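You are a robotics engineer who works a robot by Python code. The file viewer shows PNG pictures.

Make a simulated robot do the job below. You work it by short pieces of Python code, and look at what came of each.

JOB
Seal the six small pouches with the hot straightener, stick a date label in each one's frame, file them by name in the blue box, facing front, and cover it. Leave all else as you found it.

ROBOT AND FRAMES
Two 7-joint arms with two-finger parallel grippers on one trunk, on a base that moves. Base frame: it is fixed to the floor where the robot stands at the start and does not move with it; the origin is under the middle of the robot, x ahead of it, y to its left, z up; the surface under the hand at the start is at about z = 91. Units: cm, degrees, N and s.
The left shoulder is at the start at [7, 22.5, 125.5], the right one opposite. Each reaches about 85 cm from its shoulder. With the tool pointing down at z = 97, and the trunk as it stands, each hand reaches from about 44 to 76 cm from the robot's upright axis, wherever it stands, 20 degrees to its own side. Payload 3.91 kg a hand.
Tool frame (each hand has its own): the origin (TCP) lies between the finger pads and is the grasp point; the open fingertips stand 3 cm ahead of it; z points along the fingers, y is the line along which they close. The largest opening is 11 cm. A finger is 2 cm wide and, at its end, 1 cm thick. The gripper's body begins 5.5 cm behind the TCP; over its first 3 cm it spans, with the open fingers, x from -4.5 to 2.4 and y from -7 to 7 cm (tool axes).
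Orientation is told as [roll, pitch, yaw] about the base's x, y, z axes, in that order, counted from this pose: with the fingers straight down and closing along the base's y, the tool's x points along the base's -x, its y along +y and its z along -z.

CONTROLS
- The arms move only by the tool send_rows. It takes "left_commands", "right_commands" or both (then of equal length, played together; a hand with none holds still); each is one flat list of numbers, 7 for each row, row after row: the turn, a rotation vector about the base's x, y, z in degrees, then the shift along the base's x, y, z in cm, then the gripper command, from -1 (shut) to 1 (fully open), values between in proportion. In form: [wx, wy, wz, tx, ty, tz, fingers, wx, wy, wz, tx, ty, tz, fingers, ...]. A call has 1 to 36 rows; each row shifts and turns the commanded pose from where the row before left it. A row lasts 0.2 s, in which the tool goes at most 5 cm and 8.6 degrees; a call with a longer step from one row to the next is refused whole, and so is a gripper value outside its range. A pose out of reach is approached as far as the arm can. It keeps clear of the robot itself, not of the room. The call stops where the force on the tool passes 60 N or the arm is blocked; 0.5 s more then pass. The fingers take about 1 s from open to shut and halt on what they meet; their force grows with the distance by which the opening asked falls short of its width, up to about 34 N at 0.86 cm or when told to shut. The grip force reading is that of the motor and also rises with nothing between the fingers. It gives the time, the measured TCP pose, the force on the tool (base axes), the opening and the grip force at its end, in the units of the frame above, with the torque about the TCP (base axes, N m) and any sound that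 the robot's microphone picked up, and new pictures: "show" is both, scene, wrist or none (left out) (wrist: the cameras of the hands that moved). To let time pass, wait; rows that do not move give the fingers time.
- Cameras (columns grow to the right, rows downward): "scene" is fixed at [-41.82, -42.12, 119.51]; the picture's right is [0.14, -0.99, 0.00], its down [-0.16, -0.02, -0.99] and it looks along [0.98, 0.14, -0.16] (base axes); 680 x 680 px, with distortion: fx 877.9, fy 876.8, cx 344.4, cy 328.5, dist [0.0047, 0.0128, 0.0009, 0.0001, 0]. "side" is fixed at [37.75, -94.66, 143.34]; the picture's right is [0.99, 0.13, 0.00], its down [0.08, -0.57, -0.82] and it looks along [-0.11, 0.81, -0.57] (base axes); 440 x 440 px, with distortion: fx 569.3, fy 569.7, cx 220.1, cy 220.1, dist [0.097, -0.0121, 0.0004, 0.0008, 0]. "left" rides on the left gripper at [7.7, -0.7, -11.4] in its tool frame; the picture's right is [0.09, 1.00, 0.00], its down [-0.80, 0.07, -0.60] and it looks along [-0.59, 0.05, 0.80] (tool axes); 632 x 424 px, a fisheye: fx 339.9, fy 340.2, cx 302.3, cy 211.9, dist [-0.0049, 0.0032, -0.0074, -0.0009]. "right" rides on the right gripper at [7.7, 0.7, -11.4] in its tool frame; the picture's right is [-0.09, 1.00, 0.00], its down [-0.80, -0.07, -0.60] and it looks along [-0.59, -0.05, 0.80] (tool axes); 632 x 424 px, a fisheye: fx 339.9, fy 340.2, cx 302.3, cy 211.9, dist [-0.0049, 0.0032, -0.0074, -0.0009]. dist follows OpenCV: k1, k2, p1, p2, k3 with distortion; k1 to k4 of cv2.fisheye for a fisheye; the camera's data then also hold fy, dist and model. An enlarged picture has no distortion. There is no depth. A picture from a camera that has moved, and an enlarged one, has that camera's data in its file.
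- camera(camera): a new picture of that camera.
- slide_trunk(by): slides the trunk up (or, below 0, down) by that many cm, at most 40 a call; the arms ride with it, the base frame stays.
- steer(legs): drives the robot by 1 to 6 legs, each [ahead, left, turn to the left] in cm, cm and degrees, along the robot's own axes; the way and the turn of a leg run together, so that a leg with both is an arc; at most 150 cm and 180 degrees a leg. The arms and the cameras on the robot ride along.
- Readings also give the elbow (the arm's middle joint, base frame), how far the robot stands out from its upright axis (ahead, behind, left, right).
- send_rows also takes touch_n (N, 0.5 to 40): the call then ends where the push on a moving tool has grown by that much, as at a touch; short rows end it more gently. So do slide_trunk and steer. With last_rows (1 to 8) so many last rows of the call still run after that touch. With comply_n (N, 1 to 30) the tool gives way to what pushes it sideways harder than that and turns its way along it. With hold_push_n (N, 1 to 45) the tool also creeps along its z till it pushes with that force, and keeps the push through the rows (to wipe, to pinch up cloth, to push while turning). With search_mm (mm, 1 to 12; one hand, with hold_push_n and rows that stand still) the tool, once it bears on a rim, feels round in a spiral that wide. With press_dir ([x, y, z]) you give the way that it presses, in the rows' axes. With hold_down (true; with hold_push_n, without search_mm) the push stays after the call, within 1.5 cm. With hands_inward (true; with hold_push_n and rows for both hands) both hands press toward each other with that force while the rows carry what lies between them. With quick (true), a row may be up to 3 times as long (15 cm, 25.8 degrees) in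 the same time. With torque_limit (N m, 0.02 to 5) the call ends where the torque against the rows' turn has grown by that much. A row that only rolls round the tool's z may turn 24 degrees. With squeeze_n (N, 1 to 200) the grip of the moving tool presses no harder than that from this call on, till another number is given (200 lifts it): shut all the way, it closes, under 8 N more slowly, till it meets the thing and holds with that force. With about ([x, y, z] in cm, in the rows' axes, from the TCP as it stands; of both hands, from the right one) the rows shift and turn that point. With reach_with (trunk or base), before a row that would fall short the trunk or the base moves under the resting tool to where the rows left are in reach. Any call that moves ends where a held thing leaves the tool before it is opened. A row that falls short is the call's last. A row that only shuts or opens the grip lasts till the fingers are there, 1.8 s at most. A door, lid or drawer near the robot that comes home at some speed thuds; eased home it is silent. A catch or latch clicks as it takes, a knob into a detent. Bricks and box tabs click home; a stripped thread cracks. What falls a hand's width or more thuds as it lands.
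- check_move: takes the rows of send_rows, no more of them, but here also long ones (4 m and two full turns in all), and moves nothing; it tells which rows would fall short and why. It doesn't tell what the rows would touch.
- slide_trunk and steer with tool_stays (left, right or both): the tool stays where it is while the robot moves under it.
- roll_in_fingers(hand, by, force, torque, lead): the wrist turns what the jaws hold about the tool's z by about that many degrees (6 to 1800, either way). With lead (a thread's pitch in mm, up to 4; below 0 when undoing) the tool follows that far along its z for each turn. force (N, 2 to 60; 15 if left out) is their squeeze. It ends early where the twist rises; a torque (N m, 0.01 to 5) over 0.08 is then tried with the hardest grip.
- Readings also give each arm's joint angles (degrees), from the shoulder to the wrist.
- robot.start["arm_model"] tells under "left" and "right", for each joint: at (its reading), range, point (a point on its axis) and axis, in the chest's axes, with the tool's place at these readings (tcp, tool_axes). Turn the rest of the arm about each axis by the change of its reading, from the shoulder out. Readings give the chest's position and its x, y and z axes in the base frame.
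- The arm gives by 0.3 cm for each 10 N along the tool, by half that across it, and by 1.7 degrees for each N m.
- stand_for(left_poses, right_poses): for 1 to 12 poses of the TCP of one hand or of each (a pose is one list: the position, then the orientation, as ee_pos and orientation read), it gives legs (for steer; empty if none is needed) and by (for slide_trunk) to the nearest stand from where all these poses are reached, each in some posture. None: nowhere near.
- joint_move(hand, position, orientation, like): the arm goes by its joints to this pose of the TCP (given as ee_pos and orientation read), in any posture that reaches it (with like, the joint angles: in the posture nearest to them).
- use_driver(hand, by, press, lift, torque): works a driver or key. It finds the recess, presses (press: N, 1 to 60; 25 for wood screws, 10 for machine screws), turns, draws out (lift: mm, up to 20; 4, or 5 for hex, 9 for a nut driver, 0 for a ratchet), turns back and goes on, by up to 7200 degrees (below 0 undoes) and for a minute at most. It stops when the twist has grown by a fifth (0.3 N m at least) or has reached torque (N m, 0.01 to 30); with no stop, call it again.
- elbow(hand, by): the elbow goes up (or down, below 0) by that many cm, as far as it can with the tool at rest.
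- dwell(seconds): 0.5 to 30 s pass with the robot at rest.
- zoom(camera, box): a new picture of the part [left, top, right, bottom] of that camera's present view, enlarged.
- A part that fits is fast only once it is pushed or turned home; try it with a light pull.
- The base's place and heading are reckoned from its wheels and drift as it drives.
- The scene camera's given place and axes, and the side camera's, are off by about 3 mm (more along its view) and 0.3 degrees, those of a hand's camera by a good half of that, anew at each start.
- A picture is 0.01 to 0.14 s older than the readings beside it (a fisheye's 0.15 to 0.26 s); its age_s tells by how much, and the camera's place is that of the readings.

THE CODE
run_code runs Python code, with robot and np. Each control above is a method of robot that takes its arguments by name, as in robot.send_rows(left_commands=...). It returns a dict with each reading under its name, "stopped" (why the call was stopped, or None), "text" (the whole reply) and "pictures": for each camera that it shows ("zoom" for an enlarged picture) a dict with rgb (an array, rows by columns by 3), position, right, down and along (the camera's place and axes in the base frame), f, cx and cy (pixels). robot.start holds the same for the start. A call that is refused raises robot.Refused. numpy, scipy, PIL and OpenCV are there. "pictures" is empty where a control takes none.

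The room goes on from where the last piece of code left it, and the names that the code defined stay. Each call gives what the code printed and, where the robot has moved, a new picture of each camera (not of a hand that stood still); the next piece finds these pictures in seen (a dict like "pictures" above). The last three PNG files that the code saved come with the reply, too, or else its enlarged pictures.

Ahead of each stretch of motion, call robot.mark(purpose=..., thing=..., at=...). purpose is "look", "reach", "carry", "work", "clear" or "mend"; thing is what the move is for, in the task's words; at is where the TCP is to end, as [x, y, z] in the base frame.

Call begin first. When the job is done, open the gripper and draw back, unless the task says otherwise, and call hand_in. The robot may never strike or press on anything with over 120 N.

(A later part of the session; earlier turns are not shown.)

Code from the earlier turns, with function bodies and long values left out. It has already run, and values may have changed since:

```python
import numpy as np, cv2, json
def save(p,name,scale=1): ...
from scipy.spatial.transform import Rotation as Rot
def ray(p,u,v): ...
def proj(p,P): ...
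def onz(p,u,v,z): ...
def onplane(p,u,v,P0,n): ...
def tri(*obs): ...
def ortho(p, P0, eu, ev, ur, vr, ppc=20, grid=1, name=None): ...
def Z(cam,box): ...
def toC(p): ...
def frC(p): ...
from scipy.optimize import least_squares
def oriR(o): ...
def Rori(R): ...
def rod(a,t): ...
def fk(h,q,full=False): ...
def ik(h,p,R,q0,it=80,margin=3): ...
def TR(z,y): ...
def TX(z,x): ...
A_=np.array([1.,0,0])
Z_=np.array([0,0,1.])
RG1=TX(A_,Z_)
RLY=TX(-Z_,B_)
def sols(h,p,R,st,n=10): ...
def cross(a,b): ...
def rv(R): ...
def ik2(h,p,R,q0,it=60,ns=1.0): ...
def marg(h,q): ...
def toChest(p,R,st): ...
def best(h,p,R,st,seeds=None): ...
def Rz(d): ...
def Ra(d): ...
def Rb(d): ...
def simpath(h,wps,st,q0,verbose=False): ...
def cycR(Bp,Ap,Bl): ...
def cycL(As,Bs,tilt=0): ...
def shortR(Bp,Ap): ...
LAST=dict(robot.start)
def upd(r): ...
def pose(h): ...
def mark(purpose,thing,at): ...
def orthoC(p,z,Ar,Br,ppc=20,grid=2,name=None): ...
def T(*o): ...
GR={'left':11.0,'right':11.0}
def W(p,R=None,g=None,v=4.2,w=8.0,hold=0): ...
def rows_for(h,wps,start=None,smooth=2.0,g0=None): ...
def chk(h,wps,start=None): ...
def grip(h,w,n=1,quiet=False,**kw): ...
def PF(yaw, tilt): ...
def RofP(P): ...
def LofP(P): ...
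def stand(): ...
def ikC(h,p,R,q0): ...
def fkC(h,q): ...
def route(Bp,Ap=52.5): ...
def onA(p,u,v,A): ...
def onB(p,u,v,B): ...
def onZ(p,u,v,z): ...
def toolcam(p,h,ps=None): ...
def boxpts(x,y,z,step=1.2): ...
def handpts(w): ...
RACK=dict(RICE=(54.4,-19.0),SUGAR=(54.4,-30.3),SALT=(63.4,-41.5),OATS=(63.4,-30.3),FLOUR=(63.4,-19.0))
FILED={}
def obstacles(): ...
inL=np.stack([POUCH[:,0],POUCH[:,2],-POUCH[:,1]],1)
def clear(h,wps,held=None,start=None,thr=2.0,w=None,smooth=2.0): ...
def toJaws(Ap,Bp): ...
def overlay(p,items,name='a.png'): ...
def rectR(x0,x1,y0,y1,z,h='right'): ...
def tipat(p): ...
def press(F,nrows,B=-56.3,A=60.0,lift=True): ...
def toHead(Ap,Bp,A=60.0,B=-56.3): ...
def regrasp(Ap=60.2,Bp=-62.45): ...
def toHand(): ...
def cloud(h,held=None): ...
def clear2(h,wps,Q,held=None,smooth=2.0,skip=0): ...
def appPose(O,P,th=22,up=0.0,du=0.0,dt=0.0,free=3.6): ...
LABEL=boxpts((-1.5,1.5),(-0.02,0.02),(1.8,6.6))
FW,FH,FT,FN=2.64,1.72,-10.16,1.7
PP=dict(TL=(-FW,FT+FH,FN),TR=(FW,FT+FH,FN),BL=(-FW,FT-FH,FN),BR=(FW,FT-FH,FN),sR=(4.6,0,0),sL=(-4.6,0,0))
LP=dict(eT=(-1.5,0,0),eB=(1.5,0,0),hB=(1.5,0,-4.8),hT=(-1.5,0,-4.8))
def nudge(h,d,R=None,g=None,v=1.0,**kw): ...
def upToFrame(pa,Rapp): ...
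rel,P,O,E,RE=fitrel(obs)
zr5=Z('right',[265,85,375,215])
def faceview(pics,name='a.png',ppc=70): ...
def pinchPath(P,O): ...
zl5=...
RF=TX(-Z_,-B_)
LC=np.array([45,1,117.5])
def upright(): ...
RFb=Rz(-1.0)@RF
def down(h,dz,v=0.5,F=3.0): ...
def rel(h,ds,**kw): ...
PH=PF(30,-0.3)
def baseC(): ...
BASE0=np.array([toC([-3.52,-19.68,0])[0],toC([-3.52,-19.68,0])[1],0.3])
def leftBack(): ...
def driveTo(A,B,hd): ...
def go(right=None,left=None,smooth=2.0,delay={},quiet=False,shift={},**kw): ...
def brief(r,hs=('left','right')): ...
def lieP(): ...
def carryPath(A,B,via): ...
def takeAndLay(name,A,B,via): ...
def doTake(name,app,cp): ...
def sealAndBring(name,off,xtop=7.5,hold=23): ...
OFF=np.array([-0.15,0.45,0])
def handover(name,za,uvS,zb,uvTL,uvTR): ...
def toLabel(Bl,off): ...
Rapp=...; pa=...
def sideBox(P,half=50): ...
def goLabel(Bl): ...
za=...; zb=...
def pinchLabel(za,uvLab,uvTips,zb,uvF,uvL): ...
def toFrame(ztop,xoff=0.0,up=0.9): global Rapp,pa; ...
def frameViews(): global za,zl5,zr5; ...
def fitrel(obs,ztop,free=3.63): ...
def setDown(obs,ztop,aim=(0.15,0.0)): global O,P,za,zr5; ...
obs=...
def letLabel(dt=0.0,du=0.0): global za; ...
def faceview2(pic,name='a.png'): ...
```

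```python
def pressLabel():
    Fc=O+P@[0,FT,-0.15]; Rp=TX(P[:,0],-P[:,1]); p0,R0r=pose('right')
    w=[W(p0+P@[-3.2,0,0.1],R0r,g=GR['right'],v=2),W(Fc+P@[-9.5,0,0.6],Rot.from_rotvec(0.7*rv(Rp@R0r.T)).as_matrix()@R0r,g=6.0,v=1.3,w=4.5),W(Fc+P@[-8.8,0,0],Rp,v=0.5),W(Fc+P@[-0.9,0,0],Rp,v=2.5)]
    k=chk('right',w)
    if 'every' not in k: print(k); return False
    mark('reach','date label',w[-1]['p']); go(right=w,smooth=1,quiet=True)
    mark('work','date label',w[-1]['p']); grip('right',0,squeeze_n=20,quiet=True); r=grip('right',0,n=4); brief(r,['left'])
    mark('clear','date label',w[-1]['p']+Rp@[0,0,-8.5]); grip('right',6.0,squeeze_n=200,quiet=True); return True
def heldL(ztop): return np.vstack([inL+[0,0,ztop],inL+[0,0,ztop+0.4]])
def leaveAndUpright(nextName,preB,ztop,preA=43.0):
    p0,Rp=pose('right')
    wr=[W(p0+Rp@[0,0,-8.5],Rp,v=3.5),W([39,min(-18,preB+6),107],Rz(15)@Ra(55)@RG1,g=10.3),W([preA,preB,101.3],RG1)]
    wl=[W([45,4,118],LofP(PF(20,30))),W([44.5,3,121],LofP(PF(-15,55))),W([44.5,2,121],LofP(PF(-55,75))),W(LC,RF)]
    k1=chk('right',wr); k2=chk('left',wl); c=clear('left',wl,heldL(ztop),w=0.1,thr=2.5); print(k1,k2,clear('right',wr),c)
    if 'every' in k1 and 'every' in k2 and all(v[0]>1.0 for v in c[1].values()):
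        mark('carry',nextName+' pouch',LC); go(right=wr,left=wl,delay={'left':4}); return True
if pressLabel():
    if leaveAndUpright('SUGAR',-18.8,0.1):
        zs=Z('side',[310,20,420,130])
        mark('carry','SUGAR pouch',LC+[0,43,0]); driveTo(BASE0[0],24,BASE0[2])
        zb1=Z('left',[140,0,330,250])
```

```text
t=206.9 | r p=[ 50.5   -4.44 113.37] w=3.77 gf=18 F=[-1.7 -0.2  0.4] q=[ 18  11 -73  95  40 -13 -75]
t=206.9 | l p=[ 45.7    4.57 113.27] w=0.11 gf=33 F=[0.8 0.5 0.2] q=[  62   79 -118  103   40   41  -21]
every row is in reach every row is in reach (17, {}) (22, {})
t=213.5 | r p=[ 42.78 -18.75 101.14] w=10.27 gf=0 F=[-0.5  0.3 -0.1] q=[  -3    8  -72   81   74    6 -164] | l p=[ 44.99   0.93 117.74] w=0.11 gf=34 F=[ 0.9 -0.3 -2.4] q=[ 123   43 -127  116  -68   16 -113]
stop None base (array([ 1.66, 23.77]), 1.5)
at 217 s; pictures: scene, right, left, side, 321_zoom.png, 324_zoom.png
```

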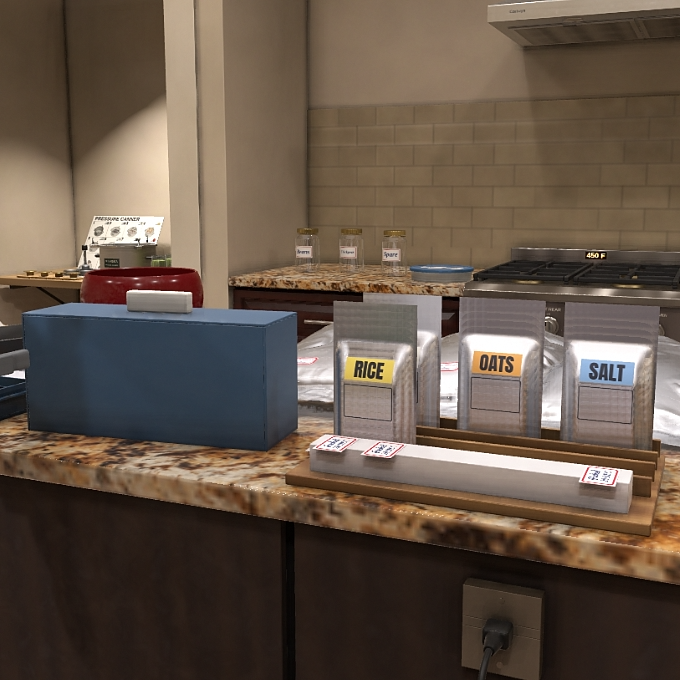

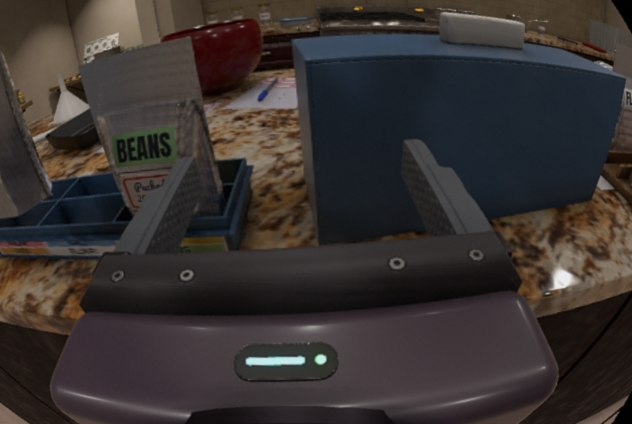

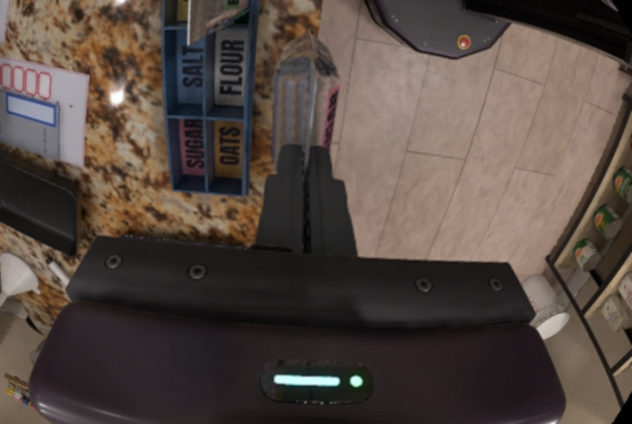

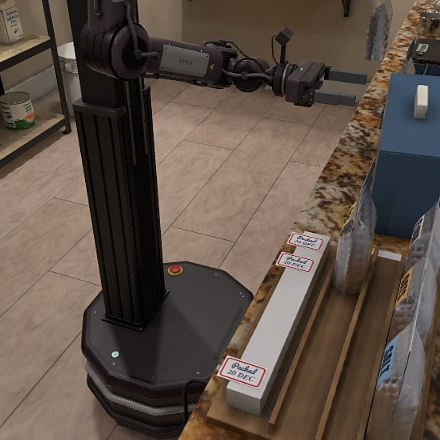

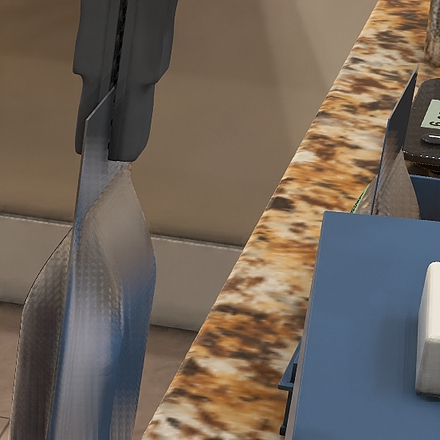

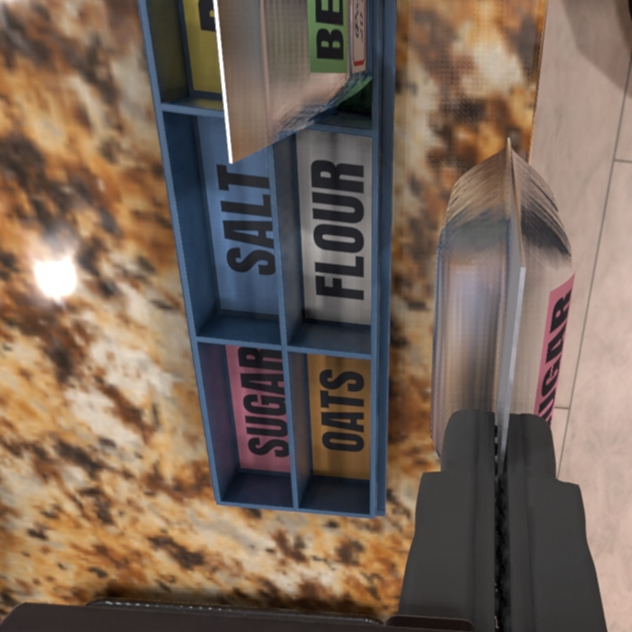

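```python
RIM=94.85
def slotPose(pic,uvs):
    q=np.array([onZ(pic,*uv,RIM) for uv in uvs]); print(q[:,:2].round(2).tolist())  # back-right, front-right, front-left, back-left
    c=q.mean(0); d=(q[2]+q[3]-q[0]-q[1])/2; return c,np.degrees(np.arctan2(-d[0],d[1]))
def overSlot(name,c,yaw,pic,uvBot,zbot,via):
    global RFb,BOT
    t=toolcam(pic,'left'); b=onplane(t,*uvBot,[0,0,zbot],Z_); BOT=np.array([b[0]-4.6,b[1],zbot]); RFb=Rz(yaw)@RF
    tg=np.array([c[0],c[1],RIM+0.7])-RFb@BOT; print('slot',c,'yaw %.1f'%yaw,'bot',BOT,'tg',tg)
    wl=[W(tg+np.array(v,float),RFb) for v in via]+[W(tg,RFb,v=1.2,hold=2)]
    k=chk('left',wl+[W(tg-[0,0,4.3])]); cl=clear('left',wl,heldL(zbot-16.4),w=0.1,thr=2.0,smooth=1.5); print(k,cl)
    if 'every' in k and all(v[0]>0.45 for kk,v in cl[1].items() if kk[1]!='box'):
        mark('carry',name+' pouch',tg-[0,0,4.3]); go(left=wl,smooth=1.5); return True
c,yaw=slotPose(zb1,[(199,342),(282,351),(293,506),(222,501)]); slotPose(zb1,[(164,111),(199,342),(222,501),(164,111)])
print(np.degrees(np.arctan2(*((onZ(zb1,222,501,RIM)-onZ(zb1,164,111,RIM))[:2]*[-1,1]))),np.degrees(np.arctan2(*((onZ(zb1,371,512,RIM)-onZ(zb1,374,132,RIM))[:2]*[-1,1]))))
```

```text
[[58.82, 50.96], [54.68, 51.03], [54.81, 60.52], [58.95, 60.56]]
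[[58.76, 41.0], [58.82, 50.96], [58.95, 60.56], [58.76, 41.0]]
-0.5544680532207101 -0.7531322609379958
at 217 s; pictures: none, as the robot has not moved
```

```python
if overSlot('SUGAR',c,-0.7,zb1,(508,137),16.6,[(-8,-2.5,3),(-1.5,0,1.2)]):
    zb1=Z('left',[245,0,375,150]); zb2=Z('right',[0,120,110,260])
```

```text
slot [56.81 55.77 94.85] yaw -0.7 bot [ 0.39 -0.11 16.6 ] tg [ 56.71  56.16 112.15]
every row is in reach (10, {('held', 'box'): (0.7, 9)})
t=219.5 | l p=[ 56.83  56.14 112.21] w=0.11 gf=34 F=[ 1.   0.3 -2.8] q=[ 109   40 -129   79  -66   19 -144]
at 220 s; pictures: scene, right, left, side, 328_zoom.png, 329_zoom.png
```

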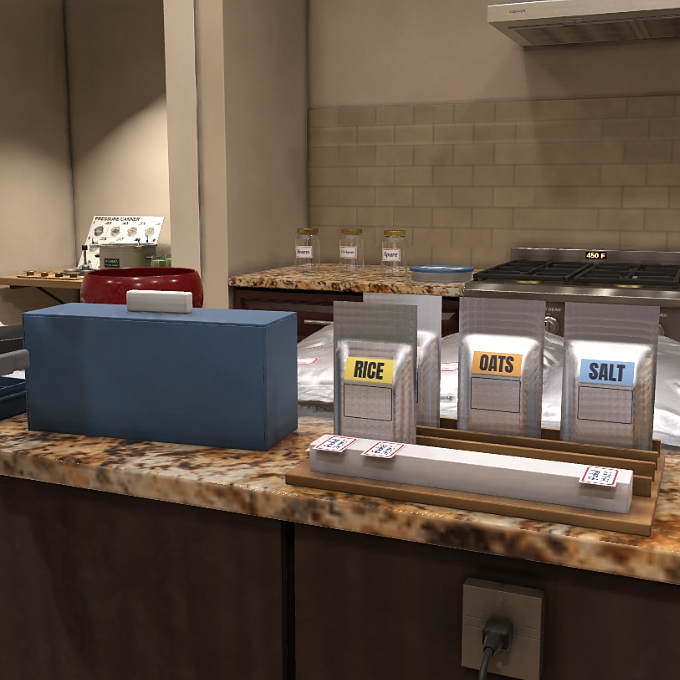

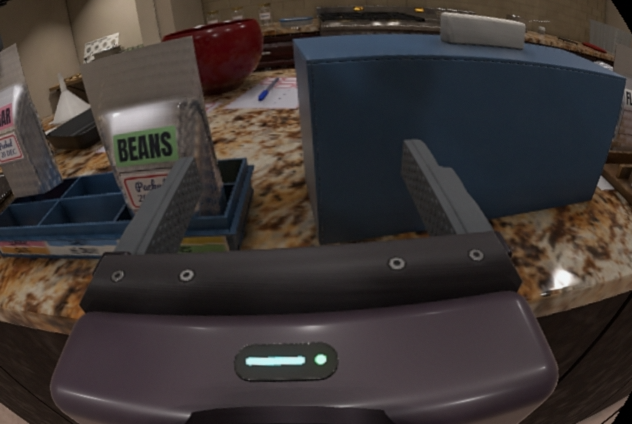

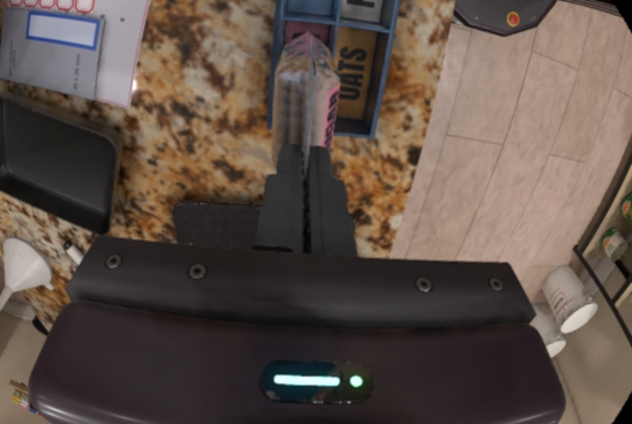

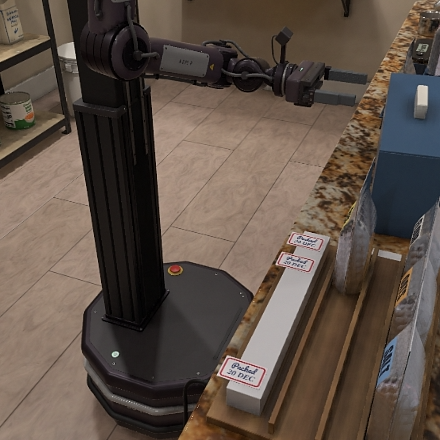

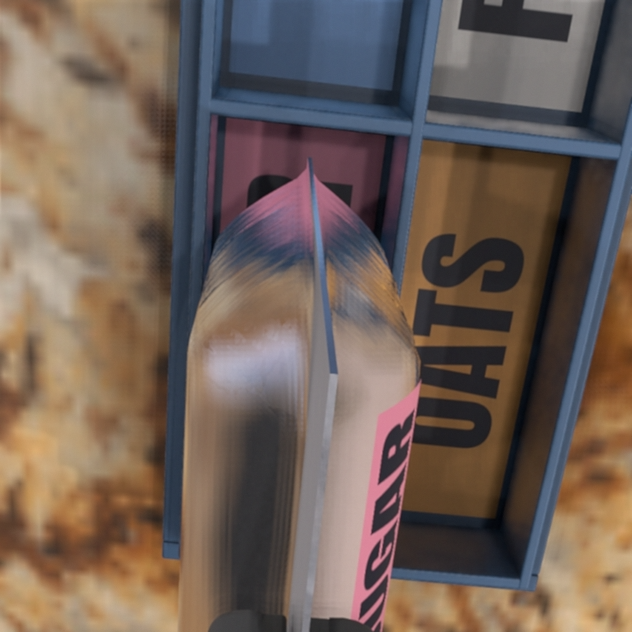

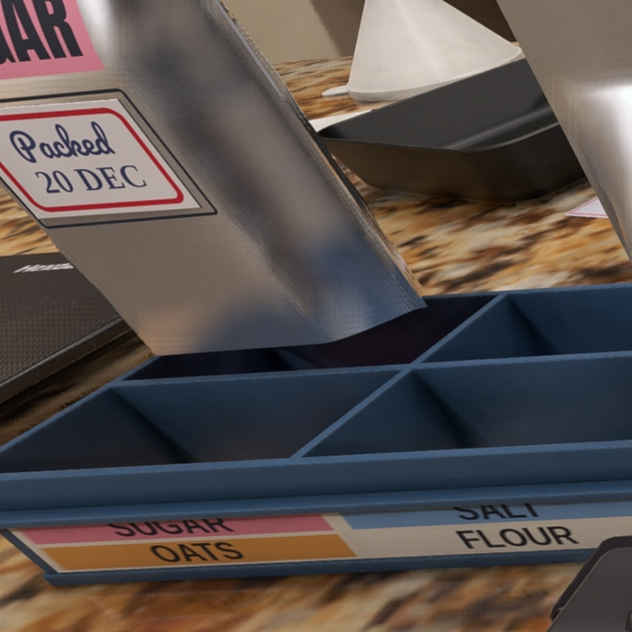

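```python
def insert(name,uvB,uvF,uvC,zc=None,gap=0.2):
    a,b=onZ(zb1,*uvB,RIM),onZ(zb1,*uvF,RIM); zc=zc or pose('left')[0][2]-BOT[2]; cpt=onZ(zb1,*uvC,zc)
    d=(a+b)/2+[0,gap,0]-cpt; d[2]=0; print('ends',a,b,'corner',cpt,'shift',d)
    if np.abs(d).max()>1: return False
    mark('carry',name+' pouch',pose('left')[0]+d-[0,0,zc-91.3])
    rel('left',[d+[0,0,-min(0.3,max(0,zc-RIM-0.35))],[0,0,0]]); down('left',zc-91.3+0.1)
    return pose('left')[0][2]-BOT[2]<91.8
X,e=T((zb1,310,157),(zb2,426,307)); print(X,e,T((zb1,418,130),(zb2,412,367)),onZ(zb1,520,577,RIM))
print(insert('SUGAR',(209,112),(411,136),(310,157),zc=X[2]))
```

```text
[56.77 51.38 95.61] [0.07, 0.07] (array([54.52, 50.75, 94.78]), [0.11, 0.11]) [50.19 60.66 94.85]
ends [58.91 50.86 94.85] [54.58 50.94 94.85] corner [56.72 51.43 95.61] shift [ 0.02 -0.33  0.  ]
t=222.7 STOP stopped in row 9 (left hand): the force on the tool changed by as much | l p=[ 56.76  55.74 107.9 ] w=0.11 gf=34 F=[-0.2 -0.4 -1.5] q=[ 103   39 -129   77  -62   17 -143]
True
at 223 s; pictures: scene, right, left, side
```

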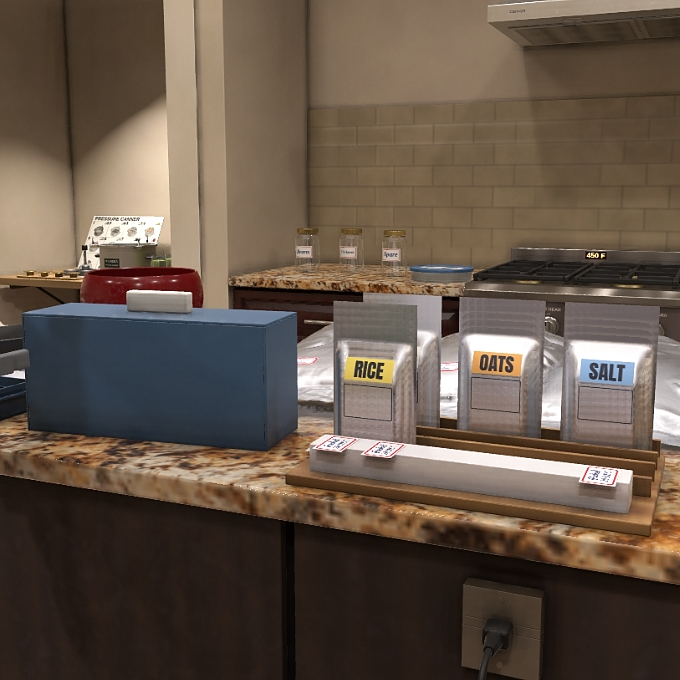

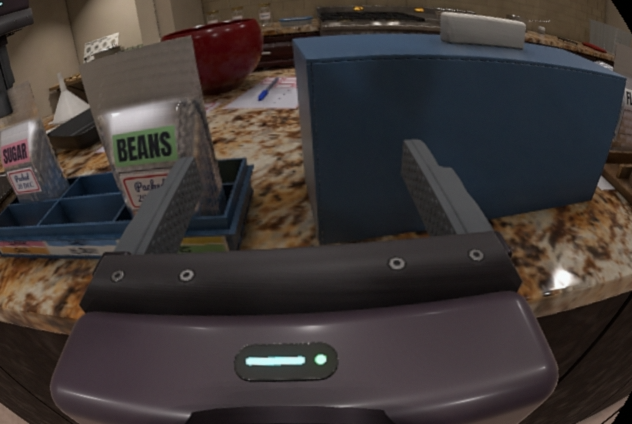

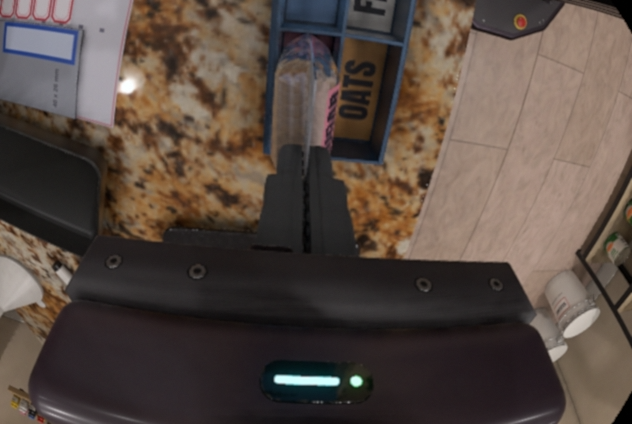

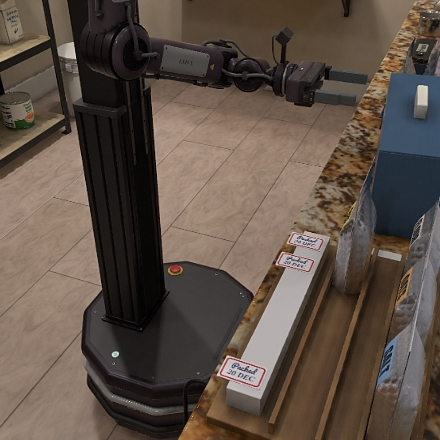

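```python
import inspect, types
names=[k for k,v in globals().items() if isinstance(v,types.FunctionType)]
print(names)
print(RACK,FILED,OFF)
print(pose('left'),pose('right'),baseC())
```

```text
['save', 'ray', 'proj', 'onz', 'onplane', 'tri', 'ortho', 'Z', 'toC', 'frC', 'least_squares', 'oriR', 'Rori', 'rod', 'fk', 'ik', 'TR', 'TX', 'sols', 'cross', 'rv', 'ik2', 'marg', 'toChest', 'best', 'Rz', 'Ra', 'Rb', 'simpath', 'cycR', 'cycL', 'shortR', 'upd', 'pose', 'mark', 'orthoC', 'T', 'W', 'rows_for', 'brief', 'chk', 'go', 'grip', 'PF', 'RofP', 'LofP', 'stand', 'ikC', 'fkC', 'route', 'onA', 'onB', 'onZ', 'toolcam', 'boxpts', 'handpts', 'obstacles', 'clear', 'toJaws', 'overlay', 'rectR', 'tipat', 'press', 'toHead', 'regrasp', 'toHand', 'cloud', 'clear2', 'toLabel', 'appPose', 'fitrel', 'rel', 'nudge', 'upToFrame', 'faceview', 'pinchPath', 'upright', 'down', 'baseC', 'leftBack', 'driveTo', 'f', 'lieP', 'carryPath', 'takeAndLay', 'doTake', 'sealAndBring', 'handover', 'goLabel', 'sideBox', 'pinchLabel', 'toFrame', 'frameViews', 'setDown', 'letLabel', 'faceview2', 'pressLabel', 'heldL', 'leaveAndUpright', 'slotPose', 'overSlot', 'insert']
save (p, name, scale=1)
ray (p, u, v)
proj (p, P)
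onz (p, u, v, z)
onplane (p, u, v, P0, n)
tri (*obs)
ortho (p, P0, eu, ev, ur, vr, ppc=20, grid=1, name=None)
Z (cam, box)
toC (p)
frC (p)
least_squares (fun, x0, jac='2-point', bounds=(-inf, inf), method='trf', ftol=1e-08, xtol=1e-08, gtol=1e-08, x_scale=None, loss='linear', f_scale=1.0, diff_step=None, tr_solver=None, tr_options=None, jac_sparsity=None, max_nfev=None, verbose=0, args=(), kwargs=None, callback=None, workers=None)
oriR (o)
Rori (R)
rod (a, t)
fk (h, q, full=False)
ik (h, p, R, q0, it=80, margin=3)
TR (z, y)
TX (z, x)
sols (h, p, R, st, n=10)
cross (a, b)
rv (R)
ik2 (h, p, R, q0, it=60, ns=1.0)
marg (h, q)
toChest (p, R, st)
best (h, p, R, st, seeds=None)
Rz (d)
Ra (d)
Rb (d)
simpath (h, wps, st, q0, verbose=False)
cycR (Bp, Ap, Bl)
cycL (As, Bs, tilt=0)
shortR (Bp, Ap)
upd (r)
pose (h)
mark (purpose, thing, at)
orthoC (p, z, Ar, Br, ppc=20, grid=2, name=None)
T (*o)
W (p, R=None, g=None, v=4.2, w=8.0, hold=0)
rows_for (h, wps, start=None, smooth=2.0, g0=None)
brief (r, hs=('left', 'right'))
chk (h, wps, start=None)
go (right=None, left=None, smooth=2.0, delay={}, quiet=False, shift={}, **kw)
grip (h, w, n=1, quiet=False, **kw)
PF (yaw, tilt)
RofP (P)
LofP (P)
stand ()
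ikC (h, p, R, q0)
fkC (h, q)
route (Bp, Ap=52.5)
onA (p, u, v, A)
onB (p, u, v, B)
onZ (p, u, v, z)
toolcam (p, h, ps=None)
boxpts (x, y, z, step=1.2)
handpts (w)
obstacles ()
clear (h, wps, held=None, start=None, thr=2.0, w=None, smooth=2.0)
toJaws (Ap, Bp)
overlay (p, items, name='a.png')
rectR (x0, x1, y0, y1, z, h='right')
tipat (p)
press (F, nrows, B=-56.3, A=60.0, lift=True)
toHead (Ap, Bp, A=60.0, B=-56.3)
regrasp (Ap=60.2, Bp=-62.45)
toHand ()
cloud (h, held=None)
clear2 (h, wps, Q, held=None, smooth=2.0, skip=0)
toLabel (Bl, off)
appPose (O, P, th=22, up=0.0, du=0.0, dt=0.0, free=3.6)
fitrel (obs, ztop, free=3.63)
rel (h, ds, **kw)
nudge (h, d, R=None, g=None, v=1.0, **kw)
upToFrame (pa, Rapp)
faceview (pics, name='a.png', ppc=70)
pinchPath (P, O)
upright ()
down (h, dz, v=0.5, F=3.0)
baseC ()
leftBack ()
driveTo (A, B, hd)
f (p, u, v, A)
lieP ()
carryPath (A, B, via)
doTake (name, app, cp)
sealAndBring (name, off, xtop=7.5, hold=23)
handover (name, za, uvS, zb, uvTL, uvTR)
goLabel (Bl)
sideBox (P, half=50)
pinchLabel (za, uvLab, uvTips, zb, uvF, uvL)
toFrame (ztop, xoff=0.0, up=0.9)
frameViews ()
setDown (obs, ztop, aim=(0.15, 0.0))
letLabel (dt=0.0, du=0.0)
faceview2 (pic, name='a.png')
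pressLabel ()
heldL (ztop)
leaveAndUpright (nextName, preB, ztop, preA=43.0)
slotPose (pic, uvs)
overSlot (name, c, yaw, pic, uvBot, zbot, via)
insert (name, uvB, uvF, uvC, zc=None, gap=0.2)
{'RICE': (54.4, -19.0), 'SALT': (63.4, -41.5), 'OATS': (63.4, -30.3), 'FLOUR': (63.4, -19.0)} {'BEANS': (52.0, 35.8)} [-0.15  0.45  0.  ]
(array([ 56.76,  55.74, 107.9 ]), array([[-0.01, -1.  , -0.  ],
       [-1.  ,  0.01,  0.  ],
       [-0.  ,  0.  , -1.  ]])) (array([ 42.67,  24.94, 101.01]), array([[ 0.  ,  0.01,  1.  ],
       [ 0.  , -1.  ,  0.01],
       [ 1.  ,  0.  , -0.  ]])) (array([ 1.66, 23.77]), 1.5)
at 223 s; pictures: none, as the robot has not moved
```

```python
FILED['SUGAR']=(56.8,55.8)
wl=leftBack(); k=chk('left',wl); c=clear('left',wl[1:],start=(wl[0]['p'],wl[0]['R']),w=2.6); print(k,c)
if 'every' in k:
    mark('clear','SUGAR pouch',wl[-1]['p']); grip('left',2.6); go(left=wl)
    zs=Z('left',[100,0,540,300])
```

```text
every row is in reach (21, {})
t=223.5 | l p=[ 56.81  55.73 107.91] w=2.60 gf=0 F=[ 0.5 -0.2  0.9] q=[ 103   38 -129   76  -62   17 -143]
t=228.6 | l p=[ 39.92  47.52 114.1 ] w=2.60 gf=0 F=[-0.1  0.7  0. ] q=[  63   86 -123  112   38   42  -28]
at 229 s; pictures: scene, left, side, 337_zoom.png
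```

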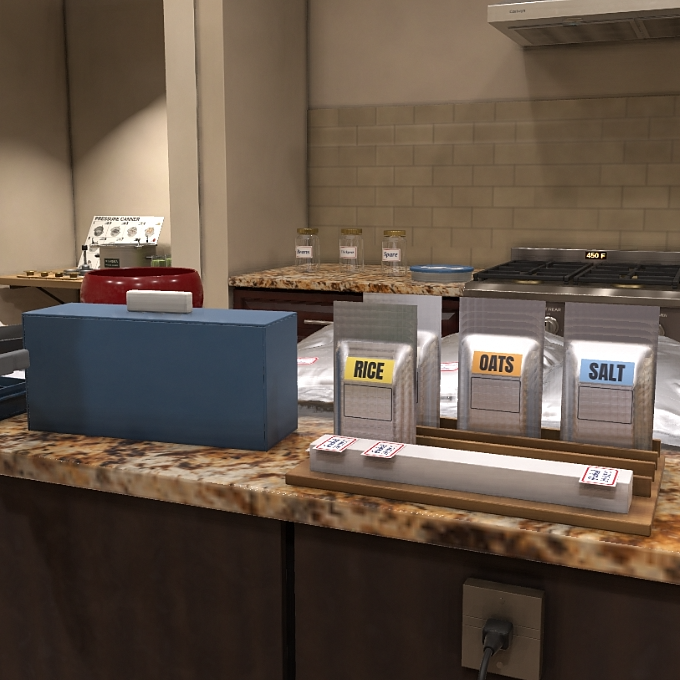

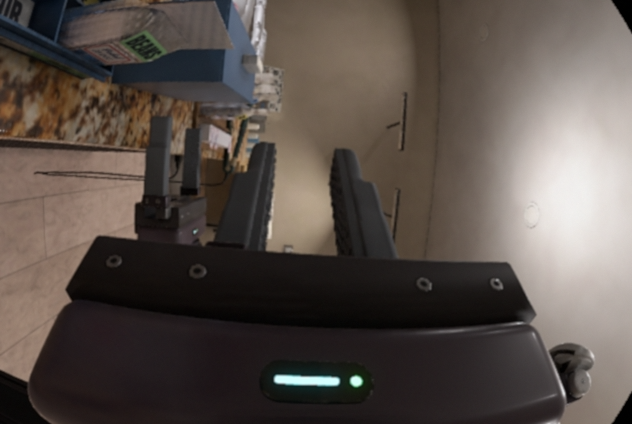

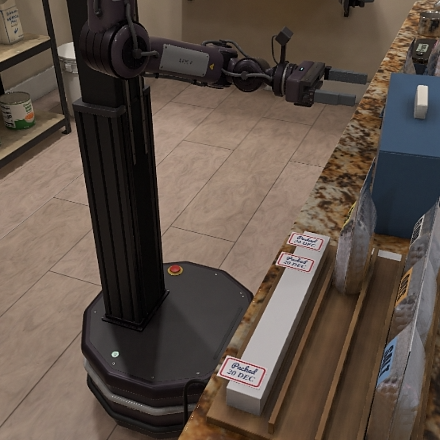

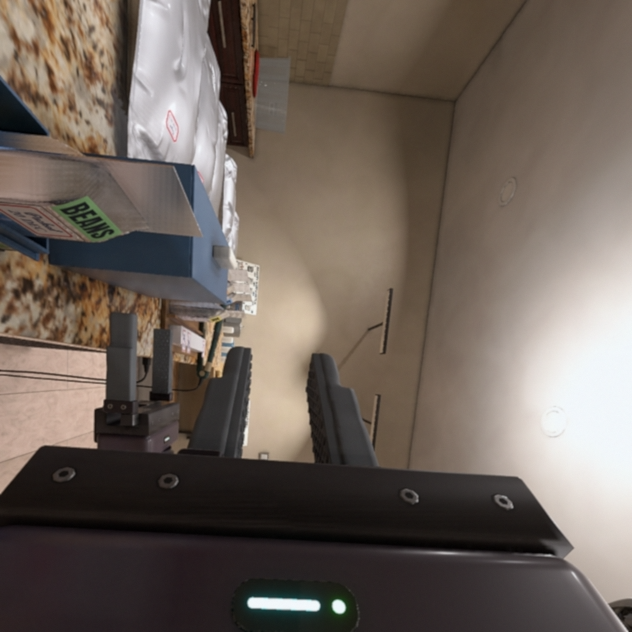

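```python
mark('reach','RICE pouch',[42.8,-18.75,101.1]); driveTo(*BASE0)
za=Z('right',[100,0,500,250]); print(pose('right'))
```

```text
stop None base (array([  0.91, -19.67]), -0.5999999999999996)
(array([ 41.67, -20.32, 101.11]), array([[-0.  , -0.02,  1.  ],
       [ 0.01, -1.  , -0.02],
       [ 1.  ,  0.01,  0.  ]]))
at 232 s; pictures: scene, right, left, side, 341_zoom.png
```

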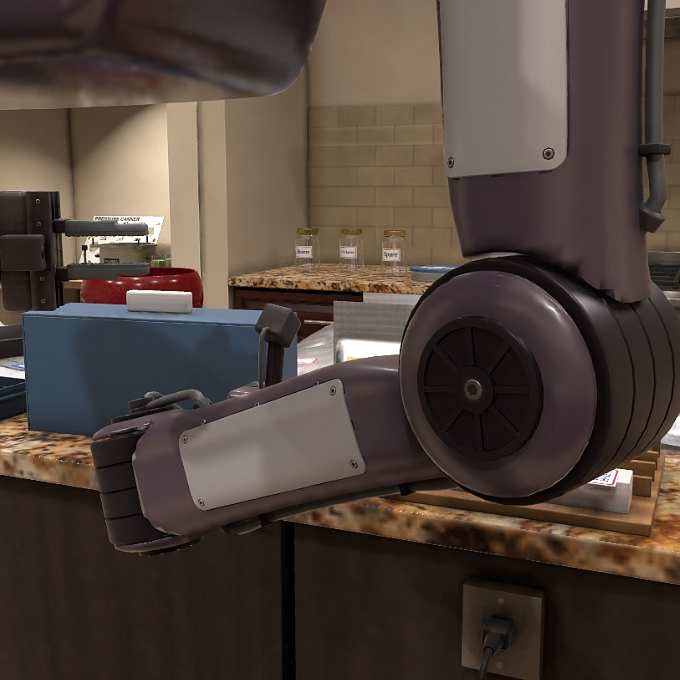

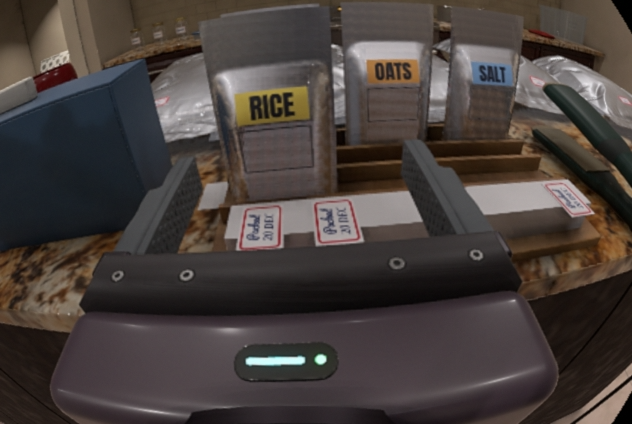

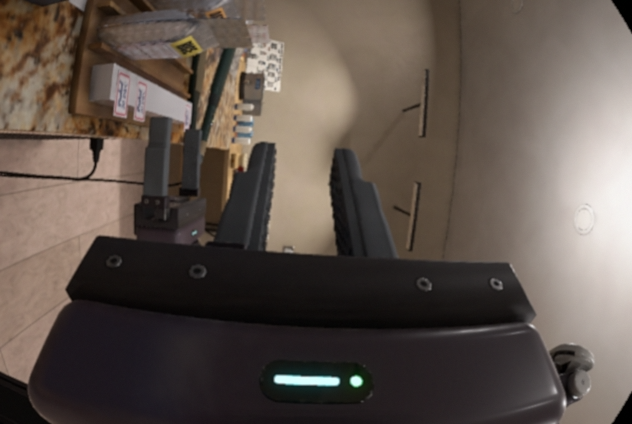

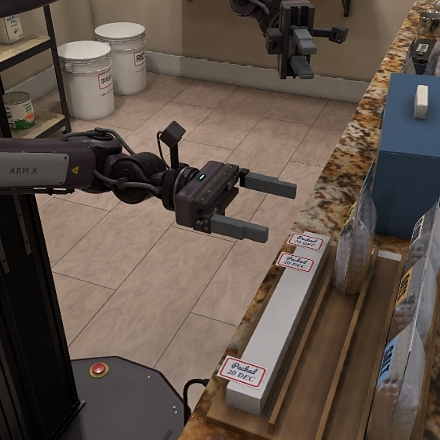

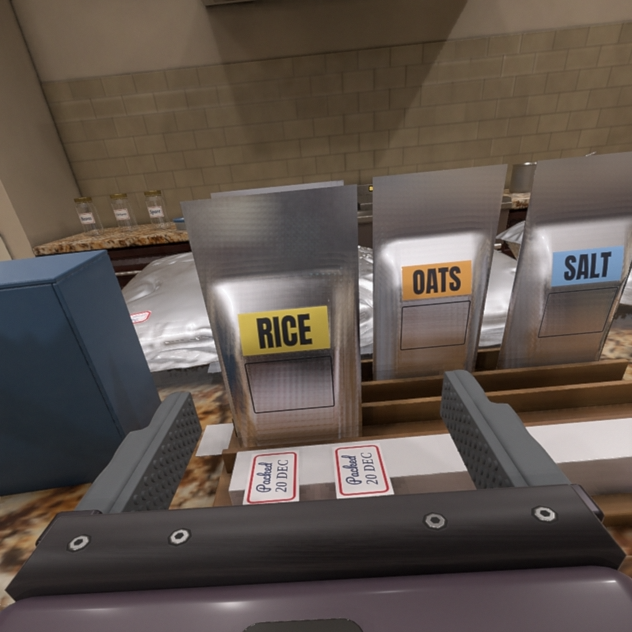

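```python
for n,uv,A in (('RICE TL',(181,199.5),54.4),('RICE TR',(358,184),54.4),('OATS TL',(373,177),63.4),('OATS TR',(506,164),63.4),('SALT TL',(536,161),63.4)):
    print(n,onA(za,*uv,A))
zb=Z('right',[220,170,400,270]); zc=Z('right',[500,60,632,230]); zd=sideBox([44,-20,100],half=70)
```

```text
RICE TL [ 54.4  -13.98 108.03]
RICE TR [ 54.4  -23.05 107.9 ]
OATS TL [ 63.4  -24.99 107.89]
OATS TR [ 63.4  -34.07 107.82]
SALT TL [ 63.4  -36.09 107.81]
at 232 s; pictures: 343_zoom.png, 344_zoom.png, 345_zoom.png
```

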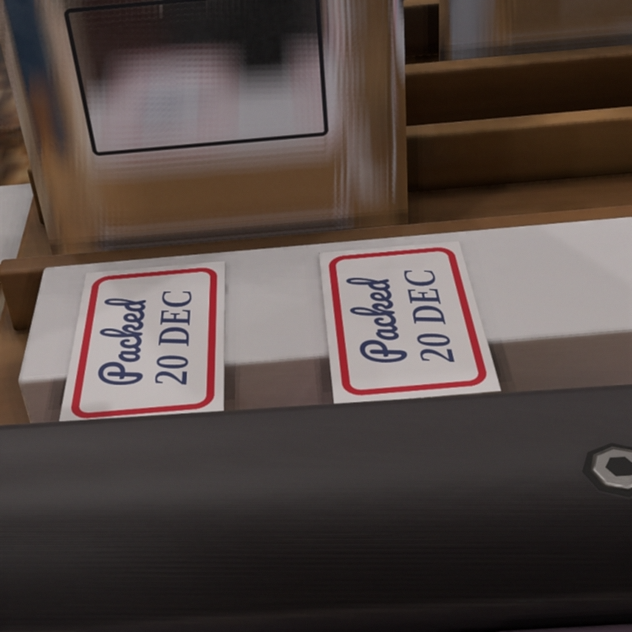

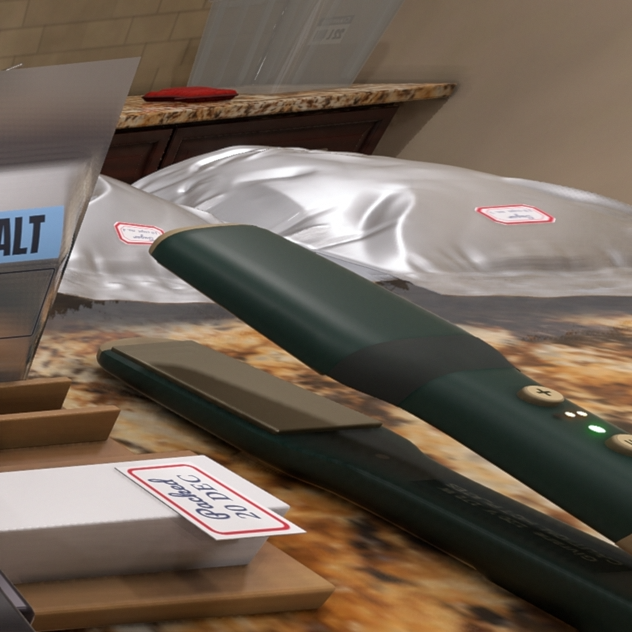

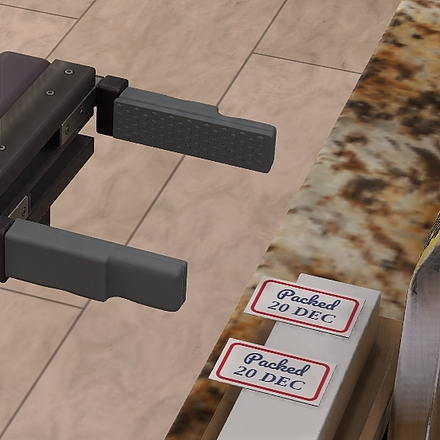

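```python
for n,p,uvs,z in (('l1',zb,[(88,273),(225,262),(224,412)],94.88),('l2',zb,[(319,253),(459,241),(501,391),(334,403)],94.88),('l6',zc,[(116,468),(205,456),(307,532),(217,541)],94.88),('plate',zc,[(111,346),(193,340),(383,425),(280,434)],92.85)):
    print(n,[onZ(p,*uv,z)[:2].round(2).tolist() for uv in uvs])
for n,p,uvs,z in (('side l1',zd,[(265,279),(362,297),(350,338),(244,312)],94.88),('side l2',zd,[(230,338),(336,364),(318,407),(207,378)],94.88)):
    print(n,[onZ(p,*uv,z)[:2].round(2).tolist() for uv in uvs])
pR,RR=pose('right'); w=LAST['right_grip_width']
for uv,t in (((187,262),[1,w/2,3]),((186,305),[-1,w/2,3]),((276,131),[1,-w/2,3]),((271,173),[-1,-w/2,3])):
    X=pR+RR@t; print(X,onZ(zd,*uv,X[2]))
```

```text
l1 [[50.08, -15.66], [50.06, -18.59], [45.38, -18.66]]
l2 [[50.09, -20.59], [50.09, -23.54], [45.34, -23.6], [45.38, -20.64]]
l6 [[50.07, -40.23], [50.37, -43.91], [45.41, -43.19], [45.33, -40.21]]
plate [[66.51, -52.21], [66.28, -57.07], [54.65, -56.52], [54.64, -51.82]]
side l1 [[45.25, -16.5], [49.69, -16.15], [49.94, -19.29], [45.1, -19.26]]
side l2 [[45.09, -21.3], [49.84, -21.29], [49.88, -24.35], [45.02, -24.31]]
[ 44.54 -25.52 102.14] [ 44.44 -26.35 102.14]
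[ 44.54 -25.53 100.14] [ 44.54 -26.48 100.14]
[ 44.79 -15.25 102.08] [ 44.87 -15.38 102.08]
[ 44.79 -15.26 100.08] [ 44.89 -15.7  100.08]
at 232 s; pictures: none, as the robot has not moved
```

```python
OFF=np.array([0.22,0.65,0])
ok,app,cp=takeAndLay('RICE',54.65,-18.55,[W([51.7,-44.5,110.5],Rb(12)@RG1)])
print([w['p'] for w in app])
```

```text
right hand would fall short: row 7 (row 7: joint 3 at its end (1 is at the shoulder); short by 1.1 cm and 1.0 degrees; another posture of the arm reaches the last pose; with reach_with the robot looks for a place from which the rows are in reach) (7, {('body', 'bar'): (0.8, 6)}) (27, {('body', 'bar'): (1.2, 0), ('held', 'counter'): (1.2, 26), ('held', 'rack'): (0.0, 0), ('held', 'head'): (1.0, 24)})
[array([ 45.  , -18.55, 100.5 ]), array([ 52.55, -18.55, 100.4 ])]
at 232 s; pictures: scene, side
```

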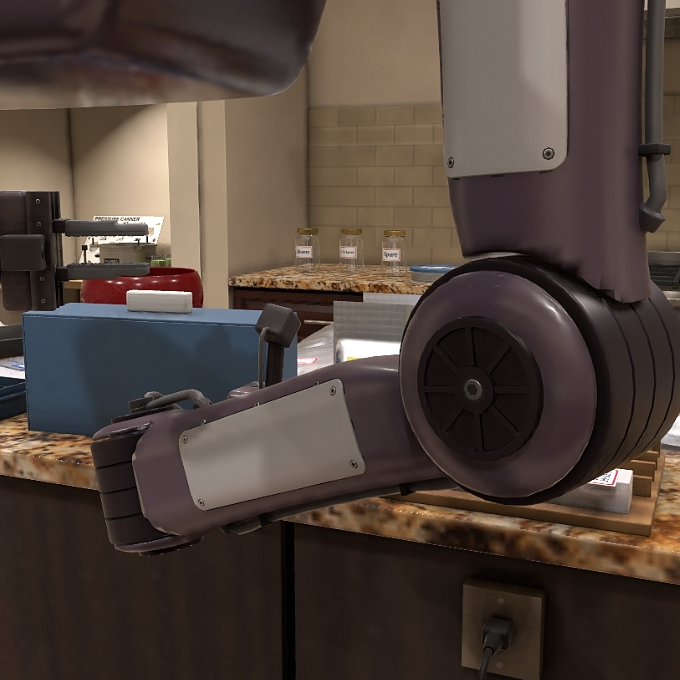

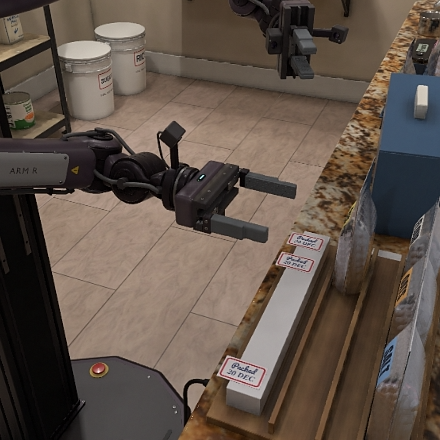

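```python
def simq(h,wps,q0=None,start=None,step=3):
    p,R=start or pose(h); q=np.array(q0 if q0 is not None else LAST[h+'_joint angles'],float); out=[]
    for w in wps:
        R1=R if w['R'] is None else w['R']; n=max(1,int(max(np.linalg.norm(w['p']-p)/step,np.degrees(np.linalg.norm(rv(R1@R.T)))/8)))
        for i in range(1,n+1):
            q,e=ikC(h,p+(w['p']-p)*i/n,Rot.from_rotvec(rv(R1@R.T)*i/n).as_matrix()@R,q)
        p,R=w['p'],R1; out.append((q.round().astype(int).tolist(),round(e,2)))
    return out
for o in simq('right',app+cp): print(o)
L_=lieP()
for name,mid in dict(a=[W([54,-60,111]+OFF,Rz(25)@Rb(45)@RG1),W([59.5,-69,103.5]+OFF,Rz(-8)@RLY),W([60.3,-68.7,96.0]+OFF,Rz(-4)@RLY)],
    b=[W([54,-60,111]+OFF,Rz(25)@Rb(45)@RG1),W([59.5,-69,103.5]+OFF,Rz(-8)@RLY),W([60.3,-68.7,96.0]+OFF,Rz(4)@RLY)],
    c=[W([54,-60,111]+OFF,Rz(35)@Rb(45)@RG1),W([59.5,-69,103.5]+OFF,RLY),W([60.3,-68.7,96.0]+OFF,RLY)],
    d=[W([54,-60,111]+OFF,Rz(15)@Rb(45)@RG1),W([59.5,-69,103.5]+OFF,Rz(-15)@RLY),W([60.3,-68.7,96.0]+OFF,RLY)],
    e=[W([54,-60,111]+OFF,Rz(25)@Rb(45)@RG1),W([59.5,-68.5,103.5]+OFF,Rz(-8)@RLY),W([60.2,-68.2,96.3]+OFF,RLY)]).items():
    print(name,chk('right',app+cp[:2]+mid+cp[-2:]))
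```

```text
([1, 5, -69, 75, 69, 4, -161], np.float64(0.01))
([13, 2, -71, 64, 66, -3, -153], np.float64(0.01))
([16, 7, -75, 77, 69, -11, -159], np.float64(0.01))
([12, 61, -64, 115, 49, -28, -136], np.float64(0.0))
([31, 84, -50, 99, -28, 3, -105], np.float64(0.02))
([87, 32, -141, 31, -54, 41, -158], np.float64(0.02))
([68, 20, -146, 4, -42, 54, -159], np.float64(1.03))
([77, 23, -141, 26, -45, 40, -155], np.float64(0.03))
([75, 22, -142, 24, -44, 41, -154], np.float64(0.03))
a right hand would fall short: row 7 (row 7: joint 3 at its end (1 is at the shoulder); short by 1.4 cm and 1.0 degrees; another posture of the arm reaches the last pose; with reach_with the robot looks for a place from which the rows are in reach)
b right hand would fall short: row 7 (row 7: joint 3 at its end (1 is at the shoulder); short by 1.1 cm and 2.0 degrees; another posture of the arm reaches the last pose; with reach_with the robot looks for a place from which the rows are in reach)
c right hand would fall short: row 7 (row 7: joint 3 at its end (1 is at the shoulder); short by 1.8 cm and 0.0 degrees; another posture of the arm reaches the last pose; with reach_with the robot looks for a place from which the rows are in reach)
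d right hand would fall short: row 7 (row 7: joint 3 at its end (1 is at the shoulder); short by 1.1 cm and 2.0 degrees; another posture of the arm reaches the last pose; with reach_with the robot looks for a place from which the rows are in reach)
e every row is in reach
at 232 s; pictures: scene, side
```

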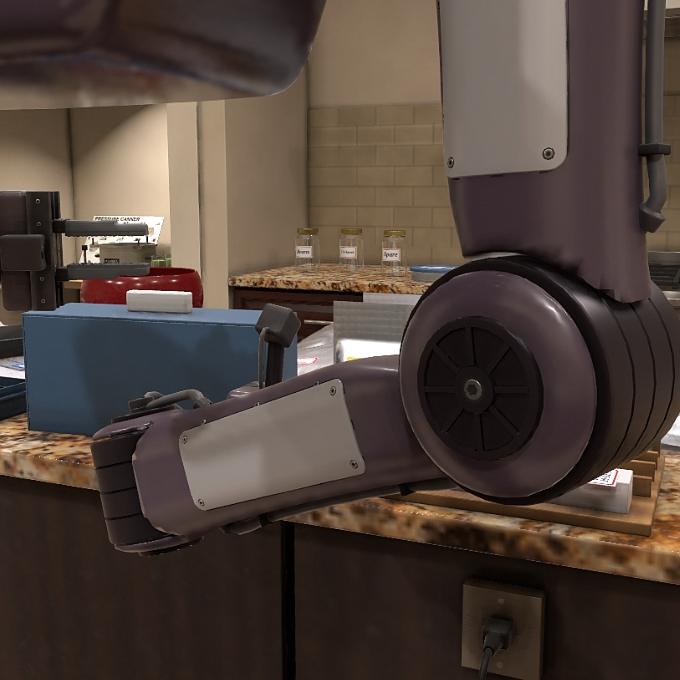

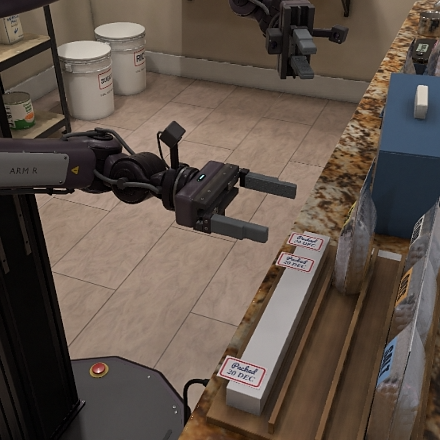

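```python
def carryPath(A,B,via):
    return [W([A-2.1,B,105.6],RG1,v=2.5)]+via+[W([54,-60,111]+OFF,Rz(25)@Rb(45)@RG1),W([59.3,-68.8,103.5]+OFF,Rz(-8)@RLY),W([60.0,-68.3,96.2]+OFF,RLY,v=3.5,hold=1)]
RACK['RICE']=(54.4,-19.0)
ok,app,cp=takeAndLay('RICE',54.65,-18.55,[W([51.7,-44.5,110.5],Rb(12)@RG1)])
if ok:
    doTake('RICE',app,cp)
    za=Z('right',[140,0,480,60])
```

```text
every row is in reach (7, {('body', 'bar'): (0.8, 6)}) (16, {('body', 'bar'): (1.2, 0), ('held', 'counter'): (1.3, 0), ('held', 'rack'): (0.0, 0)})
t=235.2 | r p=[ 52.7  -18.23 100.16] w=9.20 gf=17 F=[ 0.  -0.9  0.4] q=[   9    0  -64   64   62    3 -157]
t=241.9 | r p=[ 59.97 -68.18  96.44] w=9.20 gf=16 F=[ 0.1  0.5 -2.2] q=[  72   23 -145   12  -44   50 -160]
 !! right off target by [-0.25 -0.53  0.24]
at 242 s; pictures: scene, right, side, 358_zoom.png
```

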